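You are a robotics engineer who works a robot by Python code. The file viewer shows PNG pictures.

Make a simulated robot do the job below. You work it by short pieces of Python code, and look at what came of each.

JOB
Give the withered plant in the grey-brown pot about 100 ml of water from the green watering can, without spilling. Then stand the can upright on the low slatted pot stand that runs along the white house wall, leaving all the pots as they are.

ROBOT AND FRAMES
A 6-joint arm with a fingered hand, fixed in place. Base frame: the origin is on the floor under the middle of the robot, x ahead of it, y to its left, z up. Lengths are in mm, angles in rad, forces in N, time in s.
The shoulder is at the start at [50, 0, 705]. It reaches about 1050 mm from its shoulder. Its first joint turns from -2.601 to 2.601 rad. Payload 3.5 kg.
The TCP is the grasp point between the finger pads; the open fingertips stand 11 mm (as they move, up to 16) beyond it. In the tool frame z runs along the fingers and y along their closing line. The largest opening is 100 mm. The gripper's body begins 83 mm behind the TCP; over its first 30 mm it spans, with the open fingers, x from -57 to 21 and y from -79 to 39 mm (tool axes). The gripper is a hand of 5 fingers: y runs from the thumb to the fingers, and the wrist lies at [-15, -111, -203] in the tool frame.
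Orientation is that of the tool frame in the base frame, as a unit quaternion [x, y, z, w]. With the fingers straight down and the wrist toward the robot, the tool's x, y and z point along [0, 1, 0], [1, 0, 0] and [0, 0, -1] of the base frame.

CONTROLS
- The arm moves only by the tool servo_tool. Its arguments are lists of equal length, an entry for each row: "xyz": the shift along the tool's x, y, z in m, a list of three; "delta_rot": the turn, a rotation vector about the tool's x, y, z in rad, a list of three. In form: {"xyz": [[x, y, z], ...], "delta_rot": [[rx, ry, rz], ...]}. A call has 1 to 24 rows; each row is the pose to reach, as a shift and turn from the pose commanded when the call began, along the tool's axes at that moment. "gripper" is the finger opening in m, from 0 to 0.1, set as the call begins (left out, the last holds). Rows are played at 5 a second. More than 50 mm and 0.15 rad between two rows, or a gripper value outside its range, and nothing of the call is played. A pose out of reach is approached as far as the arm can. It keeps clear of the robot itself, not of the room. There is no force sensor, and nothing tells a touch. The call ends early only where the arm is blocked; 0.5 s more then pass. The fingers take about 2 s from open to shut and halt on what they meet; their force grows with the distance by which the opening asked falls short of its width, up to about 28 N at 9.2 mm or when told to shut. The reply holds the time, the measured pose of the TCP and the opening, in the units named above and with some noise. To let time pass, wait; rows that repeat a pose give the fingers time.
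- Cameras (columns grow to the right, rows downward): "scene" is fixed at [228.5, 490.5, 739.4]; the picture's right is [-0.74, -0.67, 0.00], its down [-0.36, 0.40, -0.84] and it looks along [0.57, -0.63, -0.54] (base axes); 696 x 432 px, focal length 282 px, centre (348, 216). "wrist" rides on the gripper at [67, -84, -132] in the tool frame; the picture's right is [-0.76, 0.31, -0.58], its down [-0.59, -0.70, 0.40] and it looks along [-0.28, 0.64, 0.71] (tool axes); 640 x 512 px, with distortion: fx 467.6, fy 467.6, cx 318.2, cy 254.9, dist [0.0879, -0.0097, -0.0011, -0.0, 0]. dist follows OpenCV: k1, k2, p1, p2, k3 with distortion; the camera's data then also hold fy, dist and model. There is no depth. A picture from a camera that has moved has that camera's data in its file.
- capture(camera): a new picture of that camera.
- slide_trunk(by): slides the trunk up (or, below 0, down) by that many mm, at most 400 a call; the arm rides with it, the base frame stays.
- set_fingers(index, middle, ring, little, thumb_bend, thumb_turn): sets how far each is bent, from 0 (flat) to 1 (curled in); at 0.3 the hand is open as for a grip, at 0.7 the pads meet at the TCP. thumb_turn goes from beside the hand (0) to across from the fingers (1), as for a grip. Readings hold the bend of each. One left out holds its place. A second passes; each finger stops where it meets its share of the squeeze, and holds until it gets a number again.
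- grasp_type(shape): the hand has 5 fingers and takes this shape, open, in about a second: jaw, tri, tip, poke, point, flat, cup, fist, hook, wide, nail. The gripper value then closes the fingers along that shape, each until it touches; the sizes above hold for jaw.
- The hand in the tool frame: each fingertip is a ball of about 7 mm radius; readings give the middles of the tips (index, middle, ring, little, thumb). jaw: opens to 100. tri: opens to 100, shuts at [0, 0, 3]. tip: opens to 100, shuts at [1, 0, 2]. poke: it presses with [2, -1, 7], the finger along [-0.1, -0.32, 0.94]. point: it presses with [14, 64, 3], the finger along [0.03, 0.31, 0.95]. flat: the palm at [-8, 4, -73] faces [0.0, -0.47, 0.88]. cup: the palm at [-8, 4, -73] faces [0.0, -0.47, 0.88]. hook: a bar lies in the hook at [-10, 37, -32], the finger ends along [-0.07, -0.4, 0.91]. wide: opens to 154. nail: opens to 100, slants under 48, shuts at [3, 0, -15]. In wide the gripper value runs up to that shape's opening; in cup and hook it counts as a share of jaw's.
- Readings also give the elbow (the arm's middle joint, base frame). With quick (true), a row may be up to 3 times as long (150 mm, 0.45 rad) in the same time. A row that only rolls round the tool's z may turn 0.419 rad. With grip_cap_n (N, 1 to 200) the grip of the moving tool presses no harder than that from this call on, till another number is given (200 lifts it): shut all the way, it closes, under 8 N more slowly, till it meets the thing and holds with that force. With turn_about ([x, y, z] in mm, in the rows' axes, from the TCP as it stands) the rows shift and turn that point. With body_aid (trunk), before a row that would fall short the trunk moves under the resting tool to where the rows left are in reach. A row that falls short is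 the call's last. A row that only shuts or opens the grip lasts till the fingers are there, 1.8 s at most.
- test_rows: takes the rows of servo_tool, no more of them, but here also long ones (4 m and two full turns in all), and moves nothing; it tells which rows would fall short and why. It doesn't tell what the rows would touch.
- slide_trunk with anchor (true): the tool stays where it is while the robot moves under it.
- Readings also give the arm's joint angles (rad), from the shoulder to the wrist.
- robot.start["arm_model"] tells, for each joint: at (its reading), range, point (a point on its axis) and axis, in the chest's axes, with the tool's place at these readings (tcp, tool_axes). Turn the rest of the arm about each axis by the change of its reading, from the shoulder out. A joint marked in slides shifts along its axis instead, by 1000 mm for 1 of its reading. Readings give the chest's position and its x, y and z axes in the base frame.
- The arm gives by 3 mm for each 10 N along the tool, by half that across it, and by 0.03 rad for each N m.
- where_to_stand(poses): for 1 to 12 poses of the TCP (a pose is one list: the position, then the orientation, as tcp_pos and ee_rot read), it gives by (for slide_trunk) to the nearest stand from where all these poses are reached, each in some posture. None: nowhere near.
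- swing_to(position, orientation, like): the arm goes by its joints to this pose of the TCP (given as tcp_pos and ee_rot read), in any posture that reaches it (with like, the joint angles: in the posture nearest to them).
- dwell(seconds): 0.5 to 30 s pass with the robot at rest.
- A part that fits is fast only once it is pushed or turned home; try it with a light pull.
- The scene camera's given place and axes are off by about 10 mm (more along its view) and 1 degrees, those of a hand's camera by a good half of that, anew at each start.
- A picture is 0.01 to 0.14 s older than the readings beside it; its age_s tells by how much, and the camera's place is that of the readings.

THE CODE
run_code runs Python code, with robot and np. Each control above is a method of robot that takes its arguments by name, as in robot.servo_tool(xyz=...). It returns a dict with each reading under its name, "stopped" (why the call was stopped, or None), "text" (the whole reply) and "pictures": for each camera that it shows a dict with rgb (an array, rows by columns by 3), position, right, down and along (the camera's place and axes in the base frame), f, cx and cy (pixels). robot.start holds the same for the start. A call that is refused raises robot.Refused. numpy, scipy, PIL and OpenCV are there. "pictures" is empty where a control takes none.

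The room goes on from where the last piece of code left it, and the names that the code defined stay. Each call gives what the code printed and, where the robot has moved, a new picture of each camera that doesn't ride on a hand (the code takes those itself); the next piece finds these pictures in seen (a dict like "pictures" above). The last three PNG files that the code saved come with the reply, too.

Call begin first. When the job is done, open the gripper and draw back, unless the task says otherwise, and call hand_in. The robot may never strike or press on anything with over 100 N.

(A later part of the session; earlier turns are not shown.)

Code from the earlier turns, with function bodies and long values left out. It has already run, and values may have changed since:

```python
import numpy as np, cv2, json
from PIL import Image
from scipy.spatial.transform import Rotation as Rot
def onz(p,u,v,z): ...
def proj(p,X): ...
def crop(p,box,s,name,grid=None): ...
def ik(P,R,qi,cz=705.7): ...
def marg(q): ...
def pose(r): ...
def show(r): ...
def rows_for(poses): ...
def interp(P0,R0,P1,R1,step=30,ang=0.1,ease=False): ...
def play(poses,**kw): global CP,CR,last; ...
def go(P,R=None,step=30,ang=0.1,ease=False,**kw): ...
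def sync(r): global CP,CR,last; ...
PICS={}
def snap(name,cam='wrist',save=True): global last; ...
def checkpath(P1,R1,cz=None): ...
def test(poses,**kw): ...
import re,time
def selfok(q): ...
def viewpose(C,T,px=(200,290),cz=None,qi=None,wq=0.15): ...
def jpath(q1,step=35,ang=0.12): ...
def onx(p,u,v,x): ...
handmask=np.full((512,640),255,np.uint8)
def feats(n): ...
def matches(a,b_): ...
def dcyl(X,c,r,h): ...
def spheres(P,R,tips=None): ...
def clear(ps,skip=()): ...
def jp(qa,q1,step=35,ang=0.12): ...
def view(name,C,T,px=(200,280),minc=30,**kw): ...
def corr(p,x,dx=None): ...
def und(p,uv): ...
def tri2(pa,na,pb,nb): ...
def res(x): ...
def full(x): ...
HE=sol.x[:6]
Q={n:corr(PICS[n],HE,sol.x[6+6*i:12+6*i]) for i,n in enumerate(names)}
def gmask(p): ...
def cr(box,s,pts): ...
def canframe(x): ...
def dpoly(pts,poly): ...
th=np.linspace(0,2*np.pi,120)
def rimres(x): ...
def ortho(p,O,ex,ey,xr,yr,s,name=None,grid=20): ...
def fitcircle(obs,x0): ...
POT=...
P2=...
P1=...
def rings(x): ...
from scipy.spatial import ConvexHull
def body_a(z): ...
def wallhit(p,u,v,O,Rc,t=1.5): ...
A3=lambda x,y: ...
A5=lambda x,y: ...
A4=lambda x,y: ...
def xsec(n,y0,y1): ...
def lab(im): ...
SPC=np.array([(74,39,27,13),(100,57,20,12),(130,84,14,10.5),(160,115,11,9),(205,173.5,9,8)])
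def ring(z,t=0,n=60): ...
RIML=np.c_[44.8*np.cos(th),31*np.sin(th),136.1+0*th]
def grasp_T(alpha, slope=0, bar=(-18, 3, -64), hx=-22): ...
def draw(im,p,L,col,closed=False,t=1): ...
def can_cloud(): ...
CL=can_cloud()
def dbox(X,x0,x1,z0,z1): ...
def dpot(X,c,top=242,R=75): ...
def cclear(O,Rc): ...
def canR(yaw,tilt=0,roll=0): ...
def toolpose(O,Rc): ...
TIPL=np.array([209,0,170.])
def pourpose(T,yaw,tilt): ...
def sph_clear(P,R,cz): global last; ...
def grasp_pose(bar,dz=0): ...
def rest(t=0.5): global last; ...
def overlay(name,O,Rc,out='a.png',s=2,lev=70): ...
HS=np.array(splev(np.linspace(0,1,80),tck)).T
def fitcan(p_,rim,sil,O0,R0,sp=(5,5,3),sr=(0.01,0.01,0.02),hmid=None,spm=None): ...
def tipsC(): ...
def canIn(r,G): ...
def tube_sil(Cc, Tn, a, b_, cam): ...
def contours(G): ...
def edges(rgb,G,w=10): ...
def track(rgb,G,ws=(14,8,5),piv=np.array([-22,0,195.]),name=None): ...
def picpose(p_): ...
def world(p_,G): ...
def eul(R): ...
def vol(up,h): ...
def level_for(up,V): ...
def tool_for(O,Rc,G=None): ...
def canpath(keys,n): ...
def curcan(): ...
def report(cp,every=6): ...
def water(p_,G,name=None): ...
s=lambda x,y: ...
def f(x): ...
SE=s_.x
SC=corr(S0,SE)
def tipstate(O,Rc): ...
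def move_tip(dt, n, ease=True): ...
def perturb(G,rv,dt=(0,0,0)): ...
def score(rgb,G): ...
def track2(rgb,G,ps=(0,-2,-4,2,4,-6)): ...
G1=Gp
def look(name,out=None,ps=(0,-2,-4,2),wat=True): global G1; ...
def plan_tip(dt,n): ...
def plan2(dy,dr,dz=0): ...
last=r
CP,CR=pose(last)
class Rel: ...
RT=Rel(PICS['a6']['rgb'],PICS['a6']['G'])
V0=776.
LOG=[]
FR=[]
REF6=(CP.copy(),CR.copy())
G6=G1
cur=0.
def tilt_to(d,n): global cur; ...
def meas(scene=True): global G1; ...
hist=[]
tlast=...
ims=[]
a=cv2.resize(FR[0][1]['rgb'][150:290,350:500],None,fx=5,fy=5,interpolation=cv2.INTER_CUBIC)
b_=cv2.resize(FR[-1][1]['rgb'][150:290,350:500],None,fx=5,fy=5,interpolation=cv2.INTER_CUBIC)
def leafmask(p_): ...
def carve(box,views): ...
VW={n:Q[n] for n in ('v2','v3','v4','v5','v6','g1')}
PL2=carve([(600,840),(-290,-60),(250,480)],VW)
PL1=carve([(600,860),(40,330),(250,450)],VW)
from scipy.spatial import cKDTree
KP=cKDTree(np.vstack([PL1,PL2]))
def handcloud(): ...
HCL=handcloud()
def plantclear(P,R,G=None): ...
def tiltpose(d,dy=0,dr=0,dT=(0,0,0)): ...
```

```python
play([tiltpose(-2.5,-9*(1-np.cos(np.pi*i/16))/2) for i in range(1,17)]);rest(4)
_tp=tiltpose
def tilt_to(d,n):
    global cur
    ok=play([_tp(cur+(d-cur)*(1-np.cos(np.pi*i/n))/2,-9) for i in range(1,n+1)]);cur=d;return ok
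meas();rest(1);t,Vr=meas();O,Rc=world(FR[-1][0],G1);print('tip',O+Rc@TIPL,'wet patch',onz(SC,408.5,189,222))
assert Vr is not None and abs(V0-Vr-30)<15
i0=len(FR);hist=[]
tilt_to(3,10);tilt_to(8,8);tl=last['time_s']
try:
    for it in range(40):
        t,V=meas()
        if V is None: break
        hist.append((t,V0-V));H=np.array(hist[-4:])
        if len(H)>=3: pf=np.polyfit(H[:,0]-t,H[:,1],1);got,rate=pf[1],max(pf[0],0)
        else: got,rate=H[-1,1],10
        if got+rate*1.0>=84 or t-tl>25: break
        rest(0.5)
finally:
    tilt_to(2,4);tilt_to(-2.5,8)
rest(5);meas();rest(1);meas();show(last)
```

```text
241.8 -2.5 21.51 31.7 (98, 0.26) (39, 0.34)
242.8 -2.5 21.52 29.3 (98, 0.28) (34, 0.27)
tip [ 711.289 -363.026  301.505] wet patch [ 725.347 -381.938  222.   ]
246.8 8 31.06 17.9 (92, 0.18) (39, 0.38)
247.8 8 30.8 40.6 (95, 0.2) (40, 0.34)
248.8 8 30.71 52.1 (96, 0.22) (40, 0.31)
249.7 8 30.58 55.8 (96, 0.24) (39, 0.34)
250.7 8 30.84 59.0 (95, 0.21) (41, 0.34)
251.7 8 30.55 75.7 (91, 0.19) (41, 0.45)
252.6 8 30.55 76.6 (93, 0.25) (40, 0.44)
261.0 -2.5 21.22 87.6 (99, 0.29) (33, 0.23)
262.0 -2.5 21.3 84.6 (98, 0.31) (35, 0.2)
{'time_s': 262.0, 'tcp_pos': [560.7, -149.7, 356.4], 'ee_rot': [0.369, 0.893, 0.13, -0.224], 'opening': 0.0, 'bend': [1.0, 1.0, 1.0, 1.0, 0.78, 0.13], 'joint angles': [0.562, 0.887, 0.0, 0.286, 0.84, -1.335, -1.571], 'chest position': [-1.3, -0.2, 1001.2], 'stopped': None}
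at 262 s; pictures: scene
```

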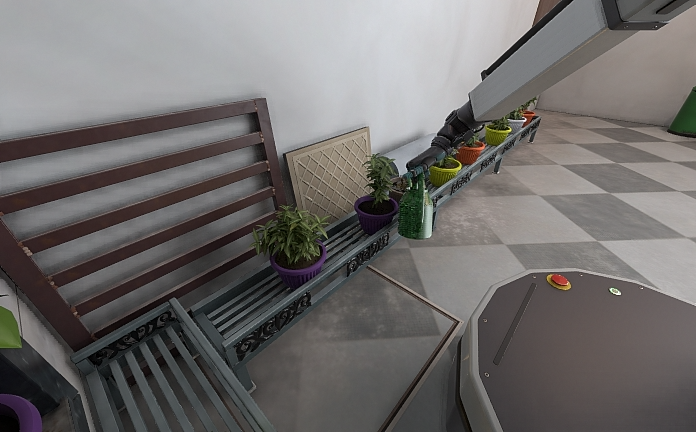

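```python
tilt_to(3,10);tilt_to(8,8)
try:
    rest(2.0)
finally:
    tilt_to(2,4);tilt_to(-2.5,8)
rest(6);meas();rest(1);meas();rest(1);meas()
water(FR[-1][0],G1,'a.png')
ims=[]
for i in (i0-1,i0+1,i0+3,i0+6,len(FR)-1):
    a=(255*(FR[i][1]['rgb'][150:250,375:440]/255.)**.7).astype(np.uint8);ims.append(cv2.resize(a,None,fx=4.6,fy=4.6,interpolation=cv2.INTER_CUBIC))
Image.fromarray(np.hstack(ims)).save('b.png')
```

```text
277.4 -2.5 21.11 93.4 (96, 0.26) (33, 0.32)
278.4 -2.5 21.22 90.1 (96, 0.23) (35, 0.23)
279.4 -2.5 21.08 93.3 (94, 0.23) (32, 0.29)
at 279 s; pictures: scene, a.png, b.png
```

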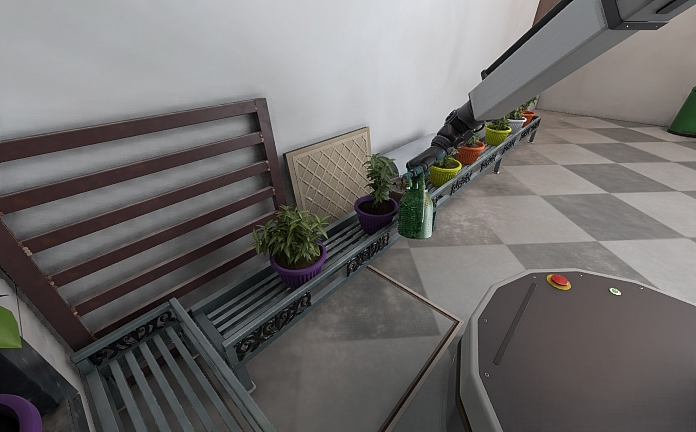

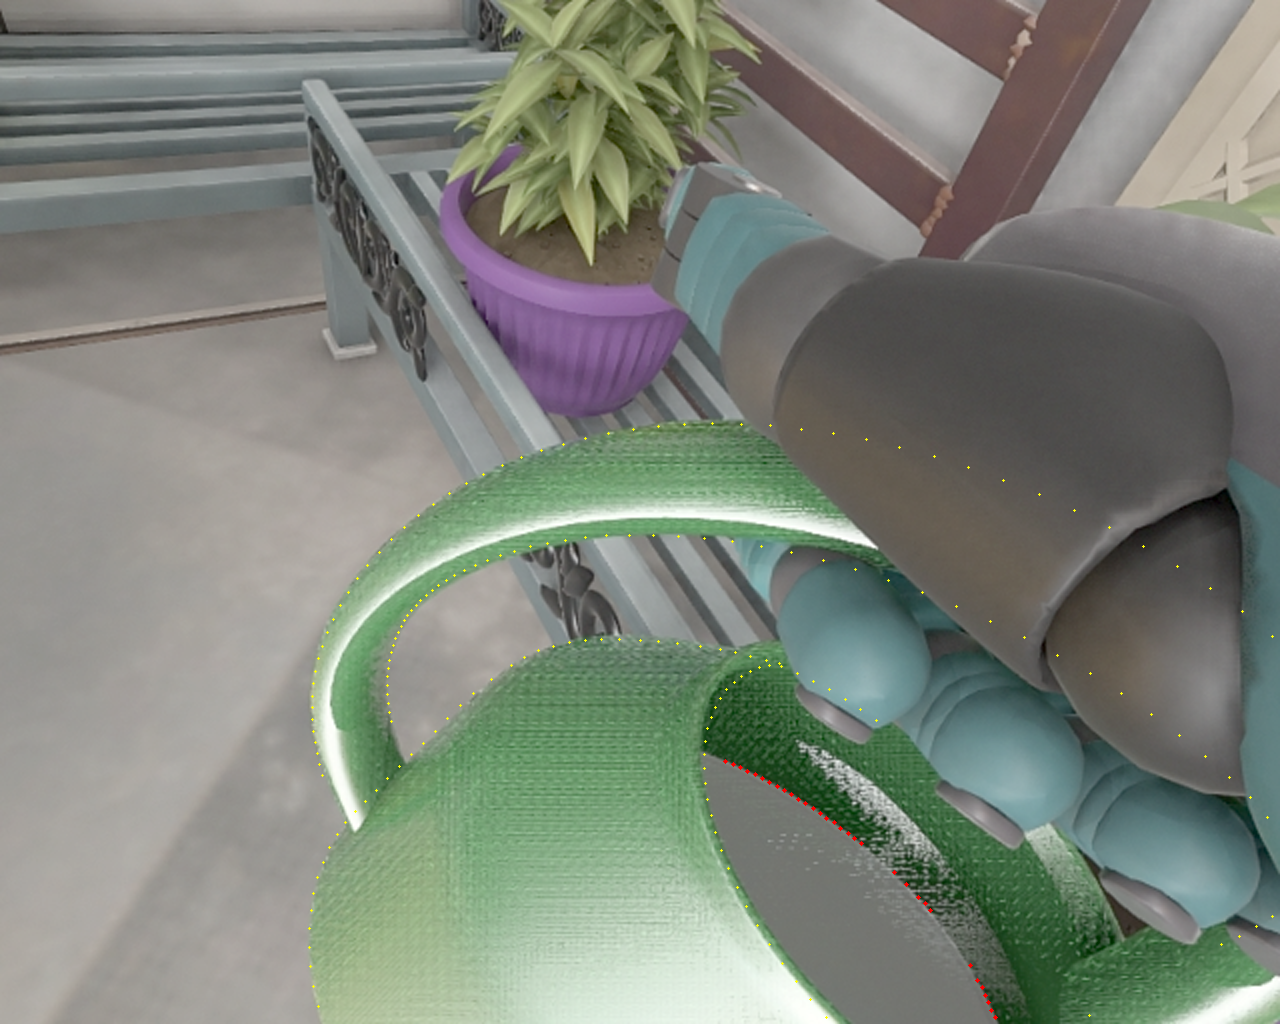

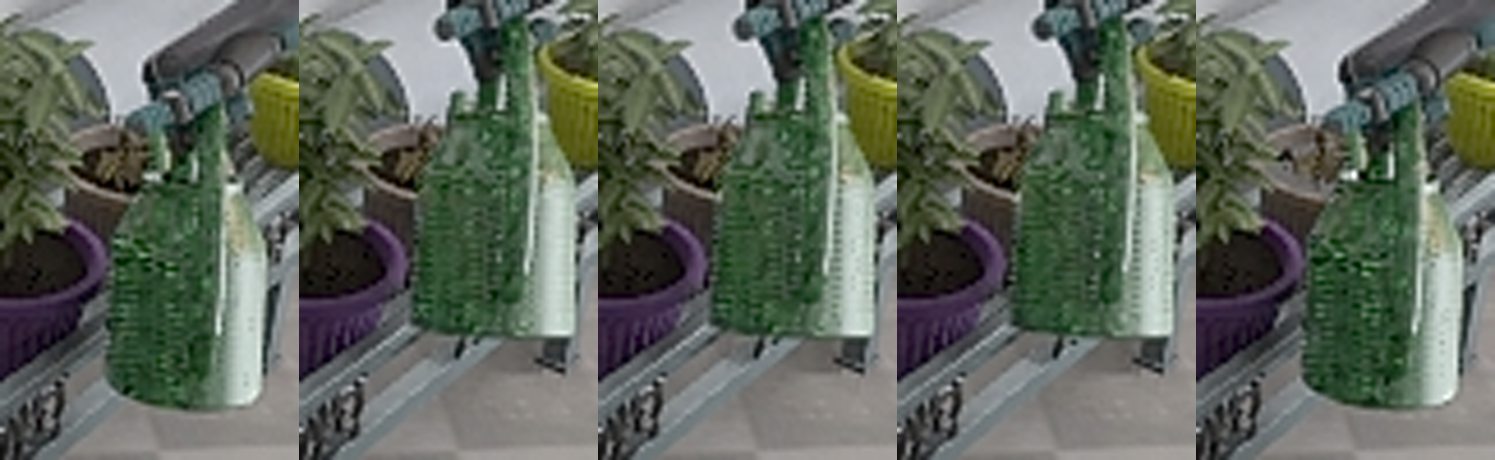

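```python
play([_tp(-2.5,-9*(1+np.cos(np.pi*i/16))/2) for i in range(1,17)]);rest(5);meas();rest(1);meas()
play([_tp(-2.5*(1+np.cos(np.pi*i/10))/2) for i in range(1,11)]);cur=0;rest(6);meas();rest(1);meas()
pA=FR[-1][0];print(RT.info)
a=np.hstack([PICS['a6']['rgb'][300:512,320:560],pA['rgb'][300:512,320:560]]);Image.fromarray(cv2.resize((255*(a/255.)**.6).astype(np.uint8),None,fx=3,fy=3,interpolation=cv2.INTER_CUBIC)).save('a.png')
a=np.hstack([FR[0][1]['rgb'][160:215,380:440],FR[-1][1]['rgb'][160:215,380:440]]);Image.fromarray(cv2.resize((255*(a/255.)**.7).astype(np.uint8),None,fx=11,fy=11,interpolation=cv2.INTER_CUBIC)).save('b.png')
wa=water(PICS['a6'],G6);wb=water(pA,G1)
print([(ph,round(h-wb['hs'][list(wb['phs']).index(ph)],1)) for ph,h in zip(wa['phs'].tolist(),wa['hs'].tolist()) if ph in wb['phs']])
```

```text
287.9 -2.5 20.82 86.8 (117, 0.19) (29, 0.08)
288.9 -2.5 20.77 86.1 (118, 0.17) (27, 0.09)
297.1 0 22.86 79.4 (123, 0.17) (26, 0.08)
298.1 0 22.87 82.6 (124, 0.17) (28, 0.11)
(124, 0.17, array([-0.15, -1.81,  0.26,  0.82, -0.22, -0.23]))
[(30.0, np.float64(5.2)), (31.5, np.float64(5.4)), (42.0, np.float64(-2.6)), (63.0, np.float64(6.3)), (64.5, np.float64(6.6)), (66.0, np.float64(6.2)), (67.5, np.float64(6.2)), (69.0, np.float64(6.6)), (70.5, np.float64(6.4)), (72.0, np.float64(6.4)), (73.5, np.float64(6.0)), (75.0, np.float64(6.2)), (76.5, np.float64(6.1)), (78.0, np.float64(6.0)), (79.5, np.float64(6.1)), (81.0, np.float64(6.2)), (82.5, np.float64(6.3)), (84.0, np.float64(6.3)), (85.5, np.float64(6.2)), (87.0, np.float64(6.1)), (88.5, np.float64(6.2)), (90.0, np.float64(6.2)), (91.5, np.float64(6.3)), (93.0, np.float64(6.4)), (94.5, np.float64(6.2)), (96.0, np.float64(6.5)), (97.5, np.float64(6.3))]
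at 298 s; pictures: scene, a.png, b.png
```

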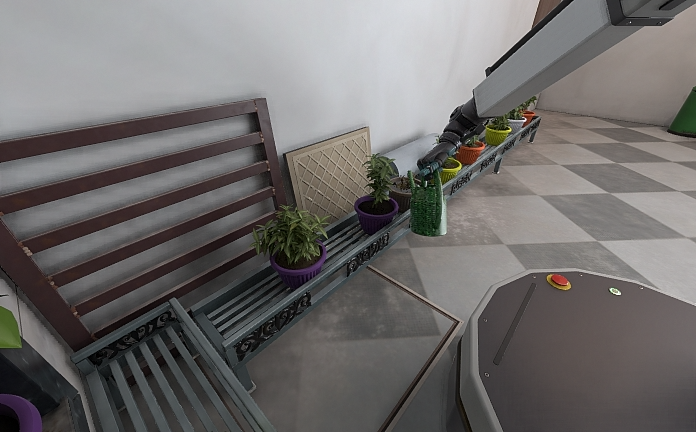

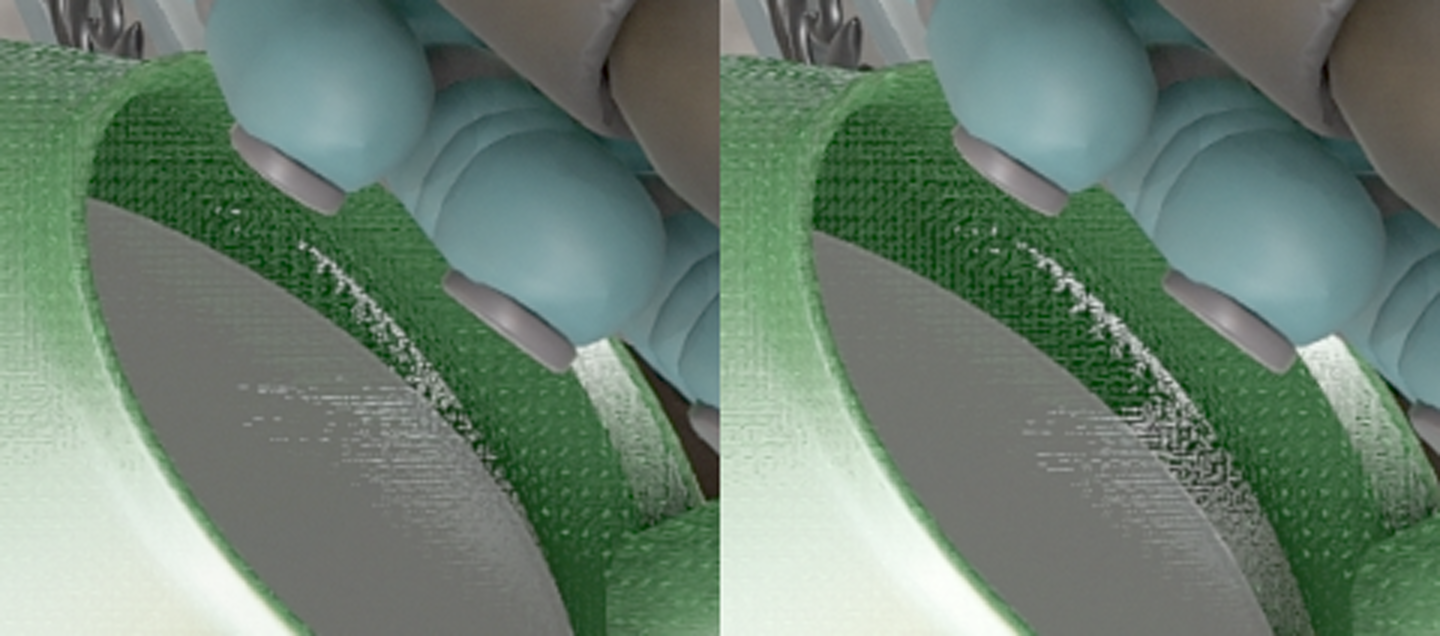

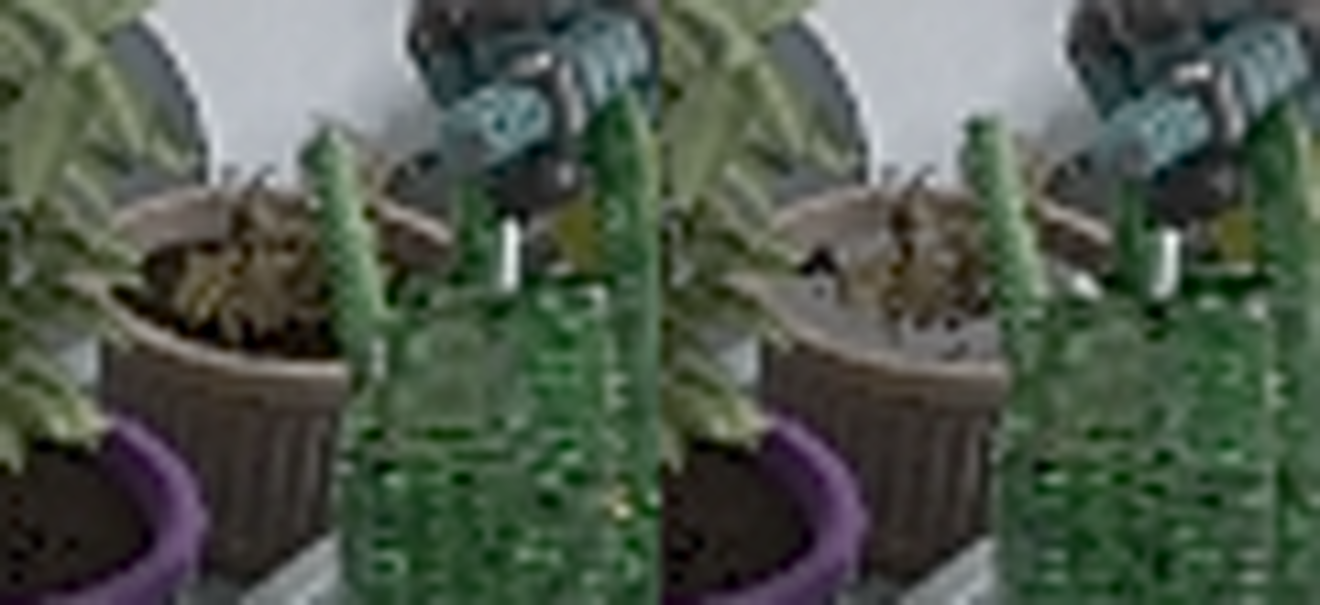

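```python
def V2(p_,G):
    w_=water(p_,G)
    if w_ is None: return None
    k=(w_['phs']>=63)&(w_['phs']<=93)
    if k.sum()<5: return None
    return round(float(vol(w_['up'],np.median(w_['hs'][k]-0.02*(w_['phs'][k]-78)))),1)
for n in ('a0','a1','a2','a3','a4','a5','a6'):
    g=RT(PICS[n]['rgb'],PICS[n]['G']);print(n,eul(world(PICS[n],g)[1])[1],V2(PICS[n],g))
for (p_,s_,g),l in zip(FR,LOG): print(l[:3],V2(p_,g))
for dy in (-11,-12,-13):
    ds=np.arange(2,13.6,.5);t_=test([_tp(d,dy) for d in ds]);m=re.search(r'row (\d+)',t_.get('would fall short',''));dm=ds[int(m.group(1))-2] if m else 99
    for d in (1,9.5):
        P,R=_tp(d,dy);c=cclear(P+R@G1[0],R@G1[1]);print(dy,'max',dm,d,plantclear(P,R),{k:c[k] for k in ('front','p2','pot')},P+R@(G1[0]+G1[1]@TIPL))
```

```text
a0 16.32 781.2
a1 19.9 788.6
a2 19.86 786.2
a3 19.55 783.8
a4 22.36 792.2
a5 23.0 792.5
a6 25.09 794.7
(217.3, 0.0, np.float64(25.09)) 794.6
(218.6, 3, np.float64(27.22)) 797.1
(219.1, 3, np.float64(27.17)) 796.0
(219.6, 3, np.float64(27.1)) 801.7
(220.5, 4, np.float64(28.07)) 791.1
(221.4, 4, np.float64(27.97)) 794.7
(222.1, 5, np.float64(28.55)) 792.8
(222.6, 5, np.float64(28.7)) 793.4
(223.2, 5, np.float64(28.67)) 793.5
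(224.0, 6, np.float64(29.55)) 796.9
(224.9, 6, np.float64(29.56)) 789.4
(225.9, 6, np.float64(29.58)) 786.2
(226.9, 6, np.float64(29.56)) 780.3
(227.9, 6, np.float64(29.57)) 776.2
(233.5, -2.5, np.float64(21.54)) 762.3
(234.5, -2.5, np.float64(21.56)) 761.9
(241.8, -2.5, np.float64(21.51)) 762.3
(242.8, -2.5, np.float64(21.52)) 763.1
(246.8, 8, np.float64(31.06)) 787.5
(247.8, 8, np.float64(30.8)) 754.6
(248.8, 8, np.float64(30.71)) 743.5
(249.7, 8, np.float64(30.58)) 751.2
(250.7, 8, np.float64(30.84)) 736.1
(251.7, 8, np.float64(30.55)) 726.9
(252.6, 8, np.float64(30.55)) 730.4
(261.0, -2.5, np.float64(21.22)) 708.1
(262.0, -2.5, np.float64(21.3)) 710.7
(277.4, -2.5, np.float64(21.11)) 703.2
(278.4, -2.5, np.float64(21.22)) 701.6
(279.4, -2.5, np.float64(21.08)) 701.4
(287.9, -2.5, np.float64(20.82)) 702.4
(288.9, -2.5, np.float64(20.77)) 703.6
(297.1, 0, np.float64(22.86)) 708.5
(298.1, 0, np.float64(22.87)) 707.0
-11 max 9.5 1 (19, 33) {'front': 25.1, 'p2': 21.2, 'pot': 23.0} [ 712.118 -363.372  305.728]
-11 max 9.5 9.5 (26, 23) {'front': 47.8, 'p2': 33.5, 'pot': 34.1} [ 712.655 -364.19   305.169]
-12 max 10.0 1 (16, 30) {'front': 22.0, 'p2': 18.0, 'pot': 22.9} [ 712.077 -363.415  305.728]
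-12 max 10.0 9.5 (24, 20) {'front': 45.7, 'p2': 30.3, 'pot': 34.0} [ 712.6   -364.242  305.169]
-13 max 11.0 1 (13, 27) {'front': 19.0, 'p2': 14.8, 'pot': 22.8} [ 712.036 -363.457  305.728]
-13 max 11.0 9.5 (21, 17) {'front': 43.7, 'p2': 27.2, 'pot': 34.0} [ 712.544 -364.293  305.169]
at 298 s; pictures: scene
```

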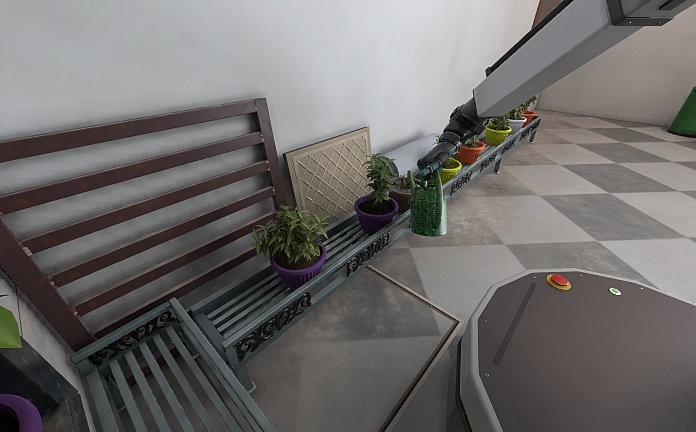

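```python
play([_tp(2*(1-np.cos(np.pi*i/20))/2,-12*(1-np.cos(np.pi*i/20))/2) for i in range(1,21)]);cur=2;rest(3)
def tilt_to(d,n):
    global cur
    ok=play([_tp(cur+(d-cur)*(1-np.cos(np.pi*i/n))/2,-12) for i in range(1,n+1)]);cur=d;return ok
def meas2():
    global G1
    p_=snap('x','wrist',False);G1=RT(p_['rgb'],G1);V=V2(p_,G1);tl=eul(world(p_,G1)[1])[1];FR.append((p_,None,G1));print(last['time_s'],cur,tl,V,RT.info[:2]);return last['time_s'],tl,V
meas2()
try:
    tilt_to(9.8,12);t0=last['time_s'];vs=[]
    while True:
        t,tl,V=meas2();vs.append(V if V else 700)
        if (len(vs)>=2 and np.mean(vs[-2:])<=707) or t-t0>(1.8 if tl>31.6 else 3.0): break
        rest(0.5)
finally:
    tilt_to(2,6)
rest(6);meas2();rest(1);meas2()
```

```text
305.1 2 24.7 708.9 (91, 0.25)
307.8 9.8 31.85 717.1 (82, 0.32)
308.7 9.8 31.77 695.1 (76, 0.34)
316.7 2 24.49 689.5 (91, 0.2)
317.7 2 24.52 690.4 (90, 0.18)
at 318 s; pictures: scene
```

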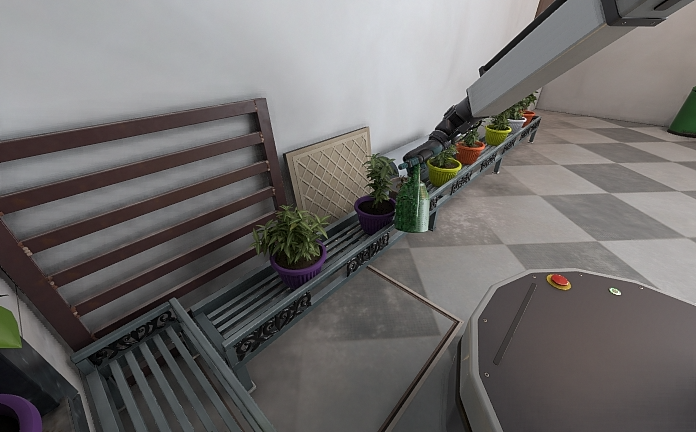

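```python
play([_tp(2-2*(1-np.cos(np.pi*i/20))/2,-12*(1+np.cos(np.pi*i/20))/2) for i in range(1,21)]);cur=0;rest(4);meas2()
P8,R8=picpose(PICS['r8']);G8=PICS['r8']['G'];P8=P8+[-3,0,8]
ps=interp(CP,CR,P8,R8,4,0.02,ease=True);print(len(ps))
for i in range(0,len(ps),6):
    P,R=ps[i];o=[]
    for g in (G1,G8):
        O,Rc=P+R@g[0],R@g[1];c=cclear(O,Rc);o.append((eul(Rc)[1],(O+Rc@TIPL).round().tolist(),c['front'],c['pot'],c['p2']))
    print(i,o)
```

```text
325.8 0 22.45 681.4 (120, 0.21)
42
0 [(np.float64(22.7), [712.0, -364.0, 308.0], 36.6, 23.4, 54.9), (np.float64(37.9), [703.0, -318.0, 250.0], 20.0, 0.1, 40.4)]
6 [(np.float64(20.78), [713.0, -366.0, 317.0], 39.6, 28.2, 55.3), (np.float64(35.97), [705.0, -321.0, 259.0], 24.4, 5.6, 42.2)]
12 [(np.float64(16.34), [712.0, -371.0, 340.0], 46.5, 38.2, 55.6), (np.float64(31.54), [708.0, -329.0, 278.0], 34.0, 18.2, 47.1)]
18 [(np.float64(10.26), [710.0, -376.0, 370.0], 47.1, 49.7, 55.4), (np.float64(25.47), [710.0, -339.0, 306.0], 45.6, 33.6, 55.9)]
24 [(np.float64(3.75), [705.0, -379.0, 403.0], 50.5, 59.2, 55.4), (np.float64(18.96), [711.0, -347.0, 336.0], 55.7, 48.7, 64.7)]
30 [(np.float64(-1.91), [699.0, -380.0, 431.0], 58.5, 66.4, 57.3), (np.float64(13.31), [709.0, -352.0, 363.0], 63.7, 60.1, 69.0)]
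36 [(np.float64(-5.59), [694.0, -379.0, 450.0], 65.4, 69.3, 60.2), (np.float64(9.64), [707.0, -354.0, 381.0], 63.7, 66.5, 68.2)]
at 326 s; pictures: scene
```

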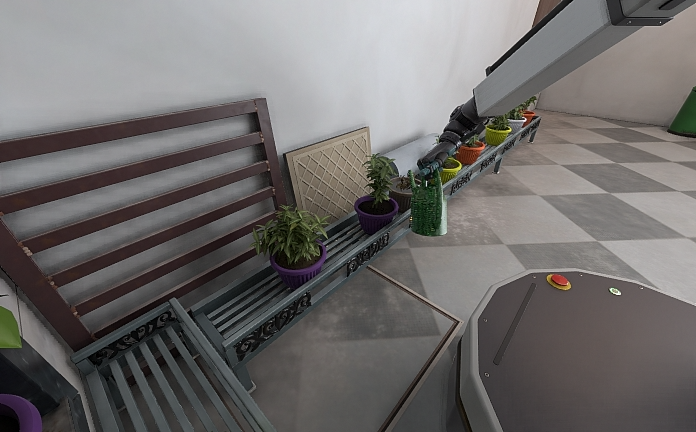

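```python
play(ps[:21]);rest(2);O,Rc,w_=look('b1',ps=(0,2,4,6))
play(ps[21:]);rest(5);O,Rc,w_=look('b2','a.png',ps=(0,3,6,9,12));show(last);print(last['fingertips'])
RT8=Rel(PICS['r8']['rgb'],G8);g=RT8(PICS['b2']['rgb'],G1);print(RT8.info,eul(world(PICS['b2'],g)[1]))
print('before',V2(PICS['r8'],G8),V2(PICS['turn2'],RT8(PICS['turn2']['rgb'],G8)),'after',V2(PICS['b2'],g))
sc=snap('s_b2','scene',False);crop(sc,(350,130,500,300),6,'b.png')
```

```text
b1 sc 74 ypr [-44.03   9.17  -0.55] tip [ 708.5 -373.4  374.5] V (643.6, 38, 0.14) inhand [ -8.43 -13.25  -0.1 ] [-18.6  -3.  -71.2]
b2 sc 77 ypr [-39.95  -0.1    0.4 ] tip [ 703.3 -367.1  427.4] V (707.2, 49, 0.34) inhand [-5.09 -7.81 -0.11] [-20.   -4.8 -73. ]
{'time_s': 341.6, 'tcp_pos': [510.6, -199.5, 379.9], 'ee_rot': [0.299, 0.954, 0.015, -0.021], 'opening': 0.0, 'bend': [1.0, 1.0, 1.0, 1.0, 0.78, 0.13], 'joint angles': [0.637, 0.887, 0.0, 0.188, 0.759, -1.101, -2.016], 'chest position': [-1.5, -0.2, 1001.2], 'stopped': None}
[[5.5, -18.3, -57.5], [-10.0, -20.5, -62.0], [-26.5, -23.1, -69.1], [-41.5, -22.0, -72.5], [38.2, 52.2, -42.3]]
(98, 0.24, array([-0.15, -8.9 , -0.01,  3.04, -3.89, -7.49])) [-38.6   -0.4    0.08]
before 758.5 758.1 after 658.1
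at 342 s; pictures: scene, a.png, b.png
```

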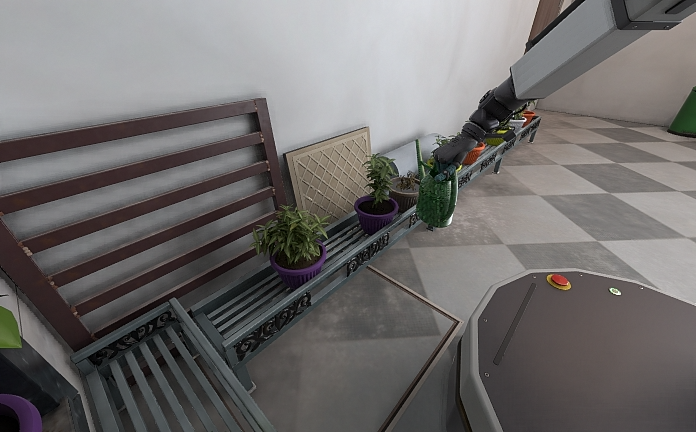

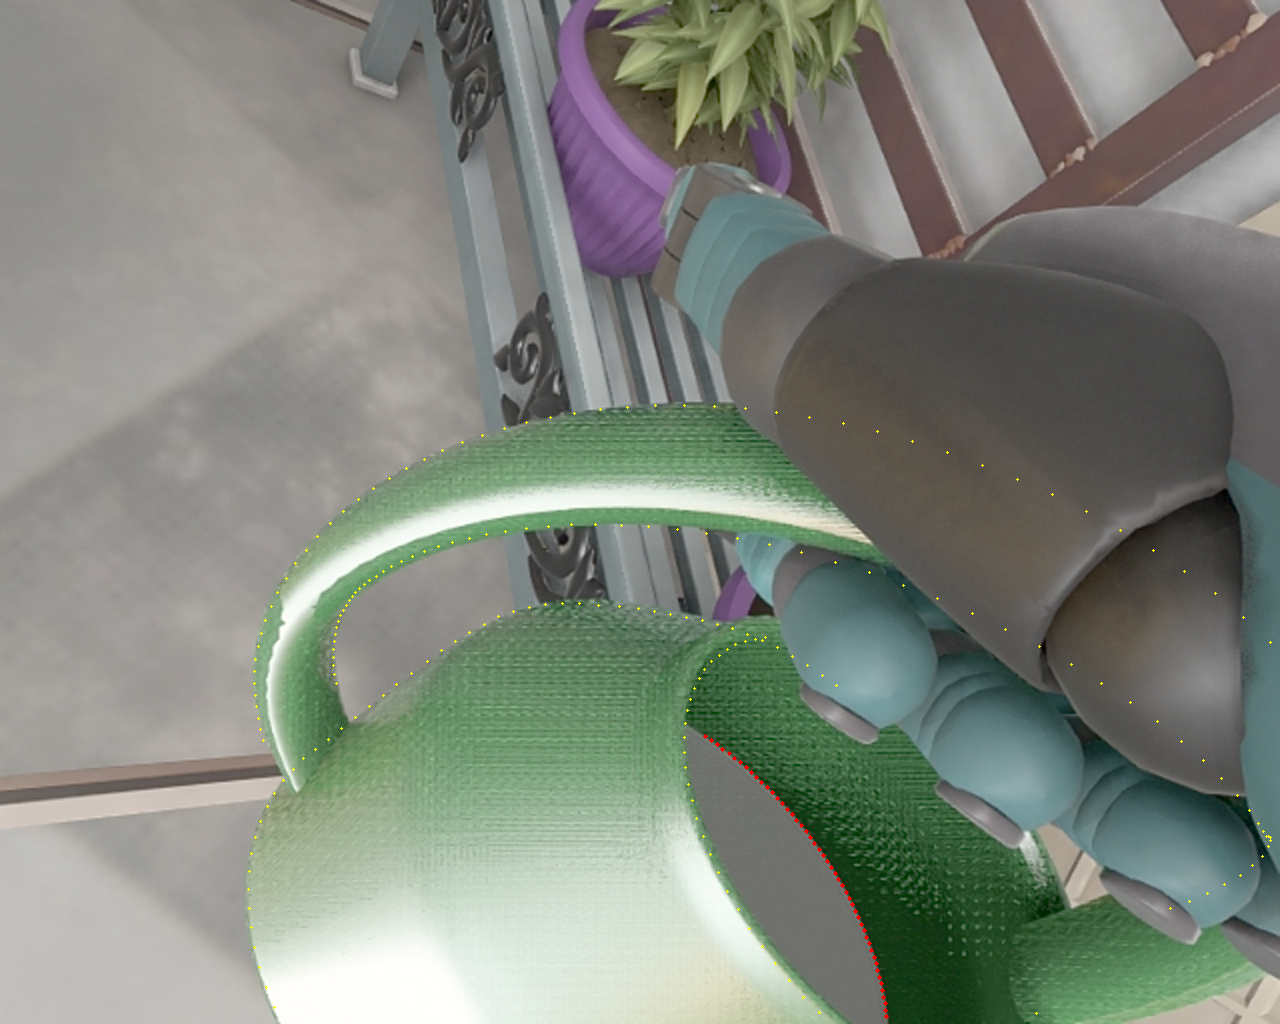

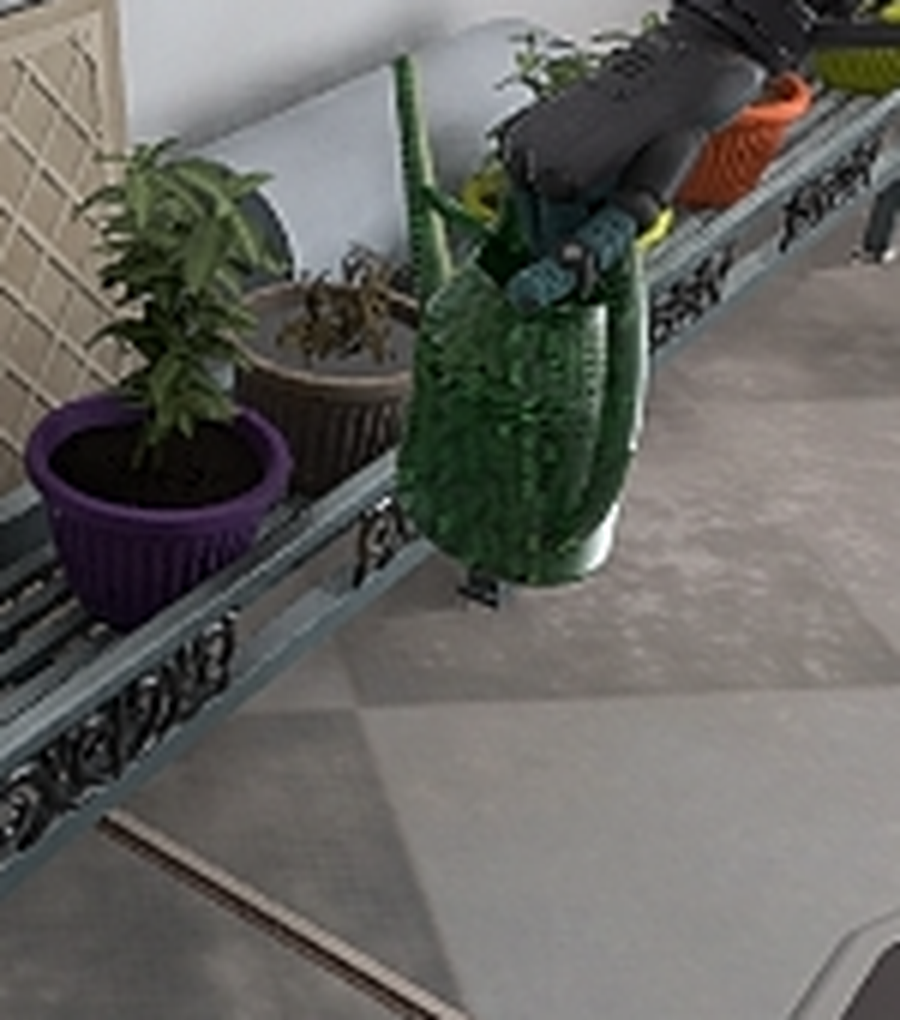

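```python
G1=g
PL2c=PL2[PL2[:,1]>-250]
HULLS=[ConvexHull(PL1).equations,ConvexHull(PL2c).equations]
def hulld(X): return [float((X@e[:,:3].T+e[:,3]).max(1).min()) for e in HULLS]
def hullh(P,R,H):
    X=P+H[:,:3]@R.T;return [float(((X@e[:,:3].T+e[:,3]).max(1)-H[:,3]).min()) for e in HULLS]
HOPEN=np.array([(x,y,z,10) for x in (8,-10,-28) for y,z in [(28,-78),(58,-46),(50,-25),(43,-7)]]+[(49,49,-41,9),(52,28,-52,11),(47,5,-65,13)],float)
best=[]
for yaw in (-58,-55,-52,-49):
  for x in (738,742,746):
    for y in (-22,-18,-14,-10):
        O=np.array([x,y,147.]);Rc=canR(yaw);c=cclear(O,Rc);c.pop('pl1');c.pop('pl2');m={}
        for dz in (0,40,80,120,160,200,250):
            P,R=tool_for(O+[0,0,dz],Rc);a=hulld(O+[0,0,dz]+CL[::3]@Rc.T);b_=hullh(P,R,HCL);b2=hullh(P+[0,0,15],R,HOPEN)
            for k,v in zip(('can1','can2','h1','h2','o1','o2'),a+b_+b2): m[k]=round(min(m.get(k,1e9),v))
        best.append((min(min(c.values()),min(m.values())+4),yaw,x,y,{k:c[k] for k in ('front','back','p1','p2')},m))
best.sort(key=lambda t:-t[0]);[print(b_) for b_ in best[:6]];
```

```text
(13, -58, 746, -18, {'front': 28.3, 'back': 18.0, 'p1': 24.1, 'p2': 13.9}, {'can1': 17, 'can2': 37, 'h1': 12, 'h2': 11, 'o1': 9, 'o2': 124})
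(11.6, -58, 746, -22, {'front': 28.3, 'back': 18.0, 'p1': 28.0, 'p2': 11.6}, {'can1': 20, 'can2': 35, 'h1': 16, 'h2': 8, 'o1': 13, 'o2': 120})
(11, -55, 746, -18, {'front': 25.4, 'back': 16.8, 'p1': 27.9, 'p2': 18.2}, {'can1': 17, 'can2': 40, 'h1': 11, 'h2': 7, 'o1': 8, 'o2': 125})
(10.7, -58, 742, -18, {'front': 24.3, 'back': 22.0, 'p1': 25.2, 'p2': 10.7}, {'can1': 15, 'can2': 34, 'h1': 10, 'h2': 11, 'o1': 7, 'o2': 124})
(10, -58, 746, -14, {'front': 28.3, 'back': 18.0, 'p1': 20.3, 'p2': 16.2}, {'can1': 13, 'can2': 39, 'h1': 9, 'h2': 15, 'o1': 6, 'o2': 128})
(10, -55, 742, -18, {'front': 21.5, 'back': 20.8, 'p1': 29.1, 'p2': 16.5}, {'can1': 16, 'can2': 39, 'h1': 9, 'h2': 7, 'o1': 6, 'o2': 125})
at 342 s; pictures: none, as the robot has not moved
```

```python
k0=curcan();print(k0)
cpA=canpath([k0,[555,-228,475,k0[3],k0[4],k0[5]]],24);psA=report(cpA,12)
cpB=canpath([[555,-228,475,k0[3],k0[4],k0[5]],[743,-16,475,304,0,0]],48);psB=report(cpB,16)
print('plants',min(min(hulld(O+CL[::3]@Rc.T)) for O,Rc in cpA+cpB))
print(test(psA[2::3]+psB[2::3])['text'][:200])
```

```text
[ 544.162 -231.176  257.821  321.42    -0.27    -0.02 ]
11 [ 550. -230.  366.] [-38.58  -0.27  -0.02] [ 0.631  1.032  0.     0.126  0.721 -1.206 -1.905] True 0.126
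23 [ 555. -228.  475.] [-38.58  -0.27  -0.02] [ 0.623  1.202  0.     0.082  0.688 -1.331 -1.784] True 0.082
max joint step 0.021 can {'front': 63.9, 'back': 231.2, 'p1': 310.9, 'p2': 60.3, 'pot': 73.5, 'pl2': 43.0, 'pl1': 303.6, 'tile': 241.6, 'base': 198.3}
arm {'pl2': (78, 'hand180'), 'pl1': (267, 'tip4'), 'pl3': (355, 'wrist'), 'pot': (183, 'hand180'), 'stand': (218, 'hand180'), 'base': (287, 'hand180'), 'floor': (395, 'hand180'), 'wall': (322, 'hand180')}
15 [ 602. -175.  475.] [-42.94  -0.2   -0.01] [ 0.486  1.205  0.     0.086  0.717 -1.205 -1.623] True 0.086
31 [696. -69. 475.] [-51.64  -0.07  -0.01] [ 0.227  1.228  0.     0.121  0.699 -0.972 -1.275] True 0.121
47 [743. -16. 475.] [-56.   0.   0.] [ 0.113  1.245  0.     0.152  0.647 -0.874 -1.085] True 0.152
max joint step 0.315 can {'front': 269.9, 'back': 308.7, 'p1': 236.5, 'p2': 233.0, 'pot': 245.0, 'pl2': 25.0, 'pl1': 86.8, 'tile': 130.7, 'base': 329.3}
arm {'pl2': (159, 'hand180'), 'pl1': (200, 'hand180'), 'pl3': (451, 'hand180'), 'pot': (351, 'hand180'), 'stand': (407, 'hand180'), 'base': (464, 'hand180'), 'floor': (612, 'hand180'), 'wall': (127, 'hand180')}
plants 29.90101176955443
every row is in reach
fingertips at the last pose, as now bent (base frame): [[704.0, 16.0, 654.0], [711.0, 1.0, 658.0], [720.0, -13.0, 664.0], [730.0, -24.0, 666.0], [738.0, 86.0, 641.0]]
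at 342 s; pictures: scene
```

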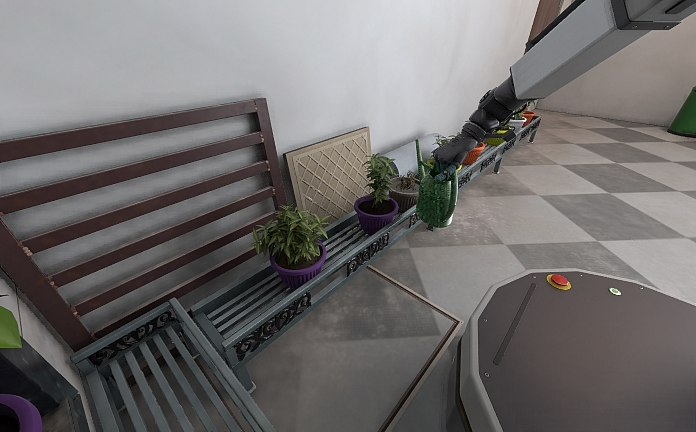

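```python
ok=play(psA);rest(1)
if ok: ok=play(psB)
rest(3);O,Rc,w_=look('h0','a.png',ps=(0,2,4,-2));show(last);print(O)
sc=snap('s_h0','scene',False);print('tip pred',proj(SC,O+Rc@[205,0,173.5]));crop(sc,(250,0,450,280),4,'b.png',20)
```

```text
h0 sc 69 ypr [-55.97   4.62  -0.26] tip [ 862.2 -191.1  622.2] V (658.3, 45, 0.08) inhand [-4.01 -3.28 -0.83] [-25.2  -3.7 -71.6]
{'time_s': 361.7, 'tcp_pos': [720.0, 25.6, 595.7], 'ee_rot': [0.437, 0.899, 0.019, -0.02], 'opening': 0.0, 'bend': [1.0, 1.0, 1.0, 1.0, 0.78, 0.13], 'joint angles': [0.11, 1.239, 0.0, 0.155, 0.648, -0.873, -1.091], 'chest position': [0.6, 1.0, 1002.0], 'stopped': None}
[737.343  -7.584 469.634]
tip pred [[350.417  76.626]]
at 362 s; pictures: scene, a.png, b.png
```

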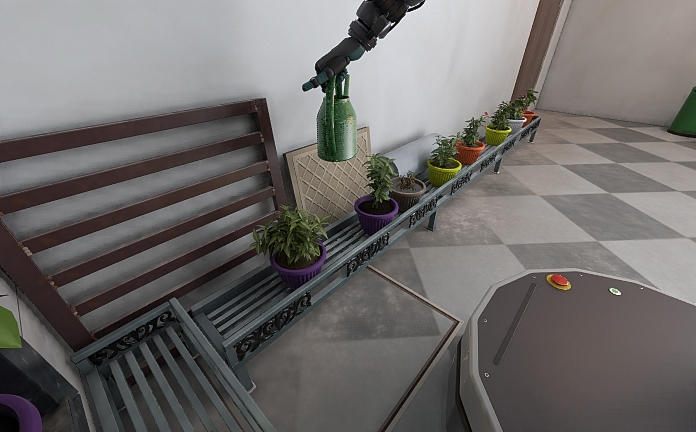

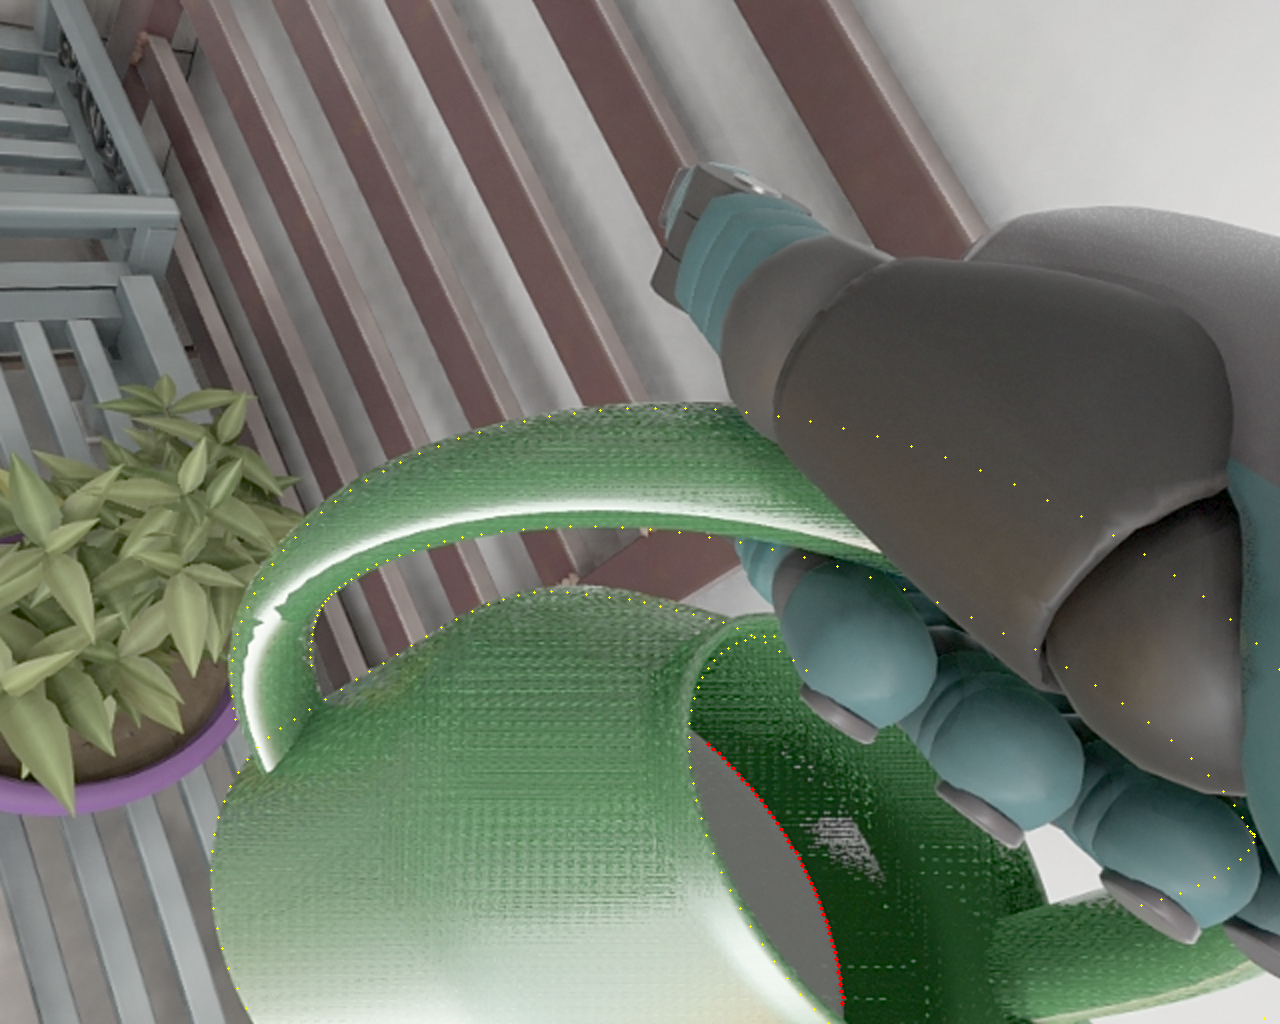

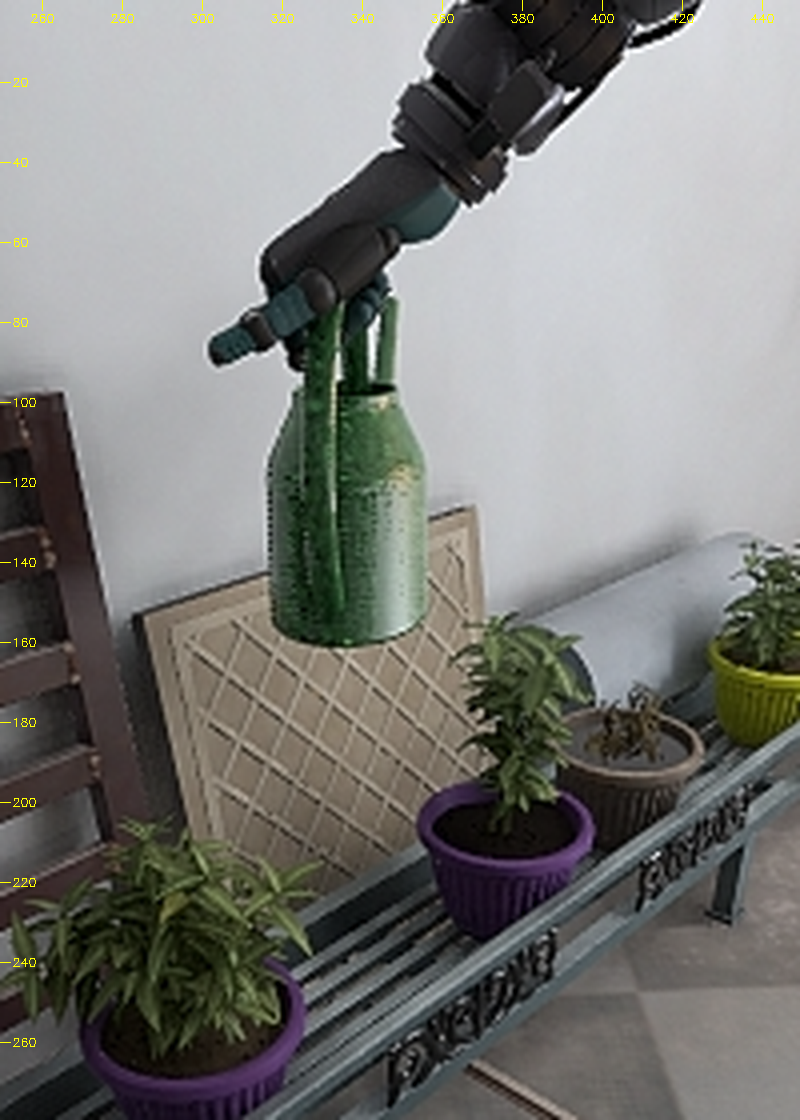

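```python
def scaled(p_,box,s):
    q=dict(p_);q['f']=p_['f']*s;q['fy']=p_['f']*s;q['cx']=(p_['cx']-box[0]+.5)*s-.5;q['cy']=(p_['cy']-box[1]+.5)*s-.5
    return q,cv2.resize((255*(p_['rgb'][box[1]:box[3],box[0]:box[2]]/255.)**.75).astype(np.uint8),None,fx=s,fy=s,interpolation=cv2.INTER_CUBIC)
def drawworld(im,q):
    for C in (POT,P1,P2): draw(im,q,np.c_[C[0]+C[3]*np.cos(th),C[1]+C[3]*np.sin(th),C[2]+0*th],(255,255,0))
    ys=np.linspace(-300,400,40)
    for x,z in ((644,204),(659,204),(679,147),(692,147),(734,147),(747,147),(788,147),(801,147),(821,166),(839,166)): draw(im,q,np.c_[x+0*ys,ys,z+0*ys],(0,255,255))
def drawcan(im,q,O,Rc):
    W_=lambda L:O+L@Rc.T
    draw(im,q,W_(RIML),(255,0,0));draw(im,q,W_(ring(1)),(255,0,0));draw(im,q,W_(ring(92)),(255,0,0));draw(im,q,W_(np.c_[HS[:,0],0*HS[:,0],HS[:,1]]),(255,0,255));draw(im,q,W_(np.c_[SPC[:,0],0*SPC[:,0],SPC[:,1]]),(255,0,255))
def both(name,sname,O,Rc,box=(250,50,450,300)):
    q,im=scaled(corr(PICS[sname],SE),box,4);drawworld(im,q);drawcan(im,q,O,Rc);Image.fromarray(im).save('b.png')
    q,im=scaled(corr(PICS[name],HE),(0,0,640,512),2);drawworld(im,q);drawcan(im,q,O,Rc);Image.fromarray(im).save('a.png')
both('h0','s_h0',O,Rc)
```

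```text
at 362 s; pictures: b.png, a.png
```

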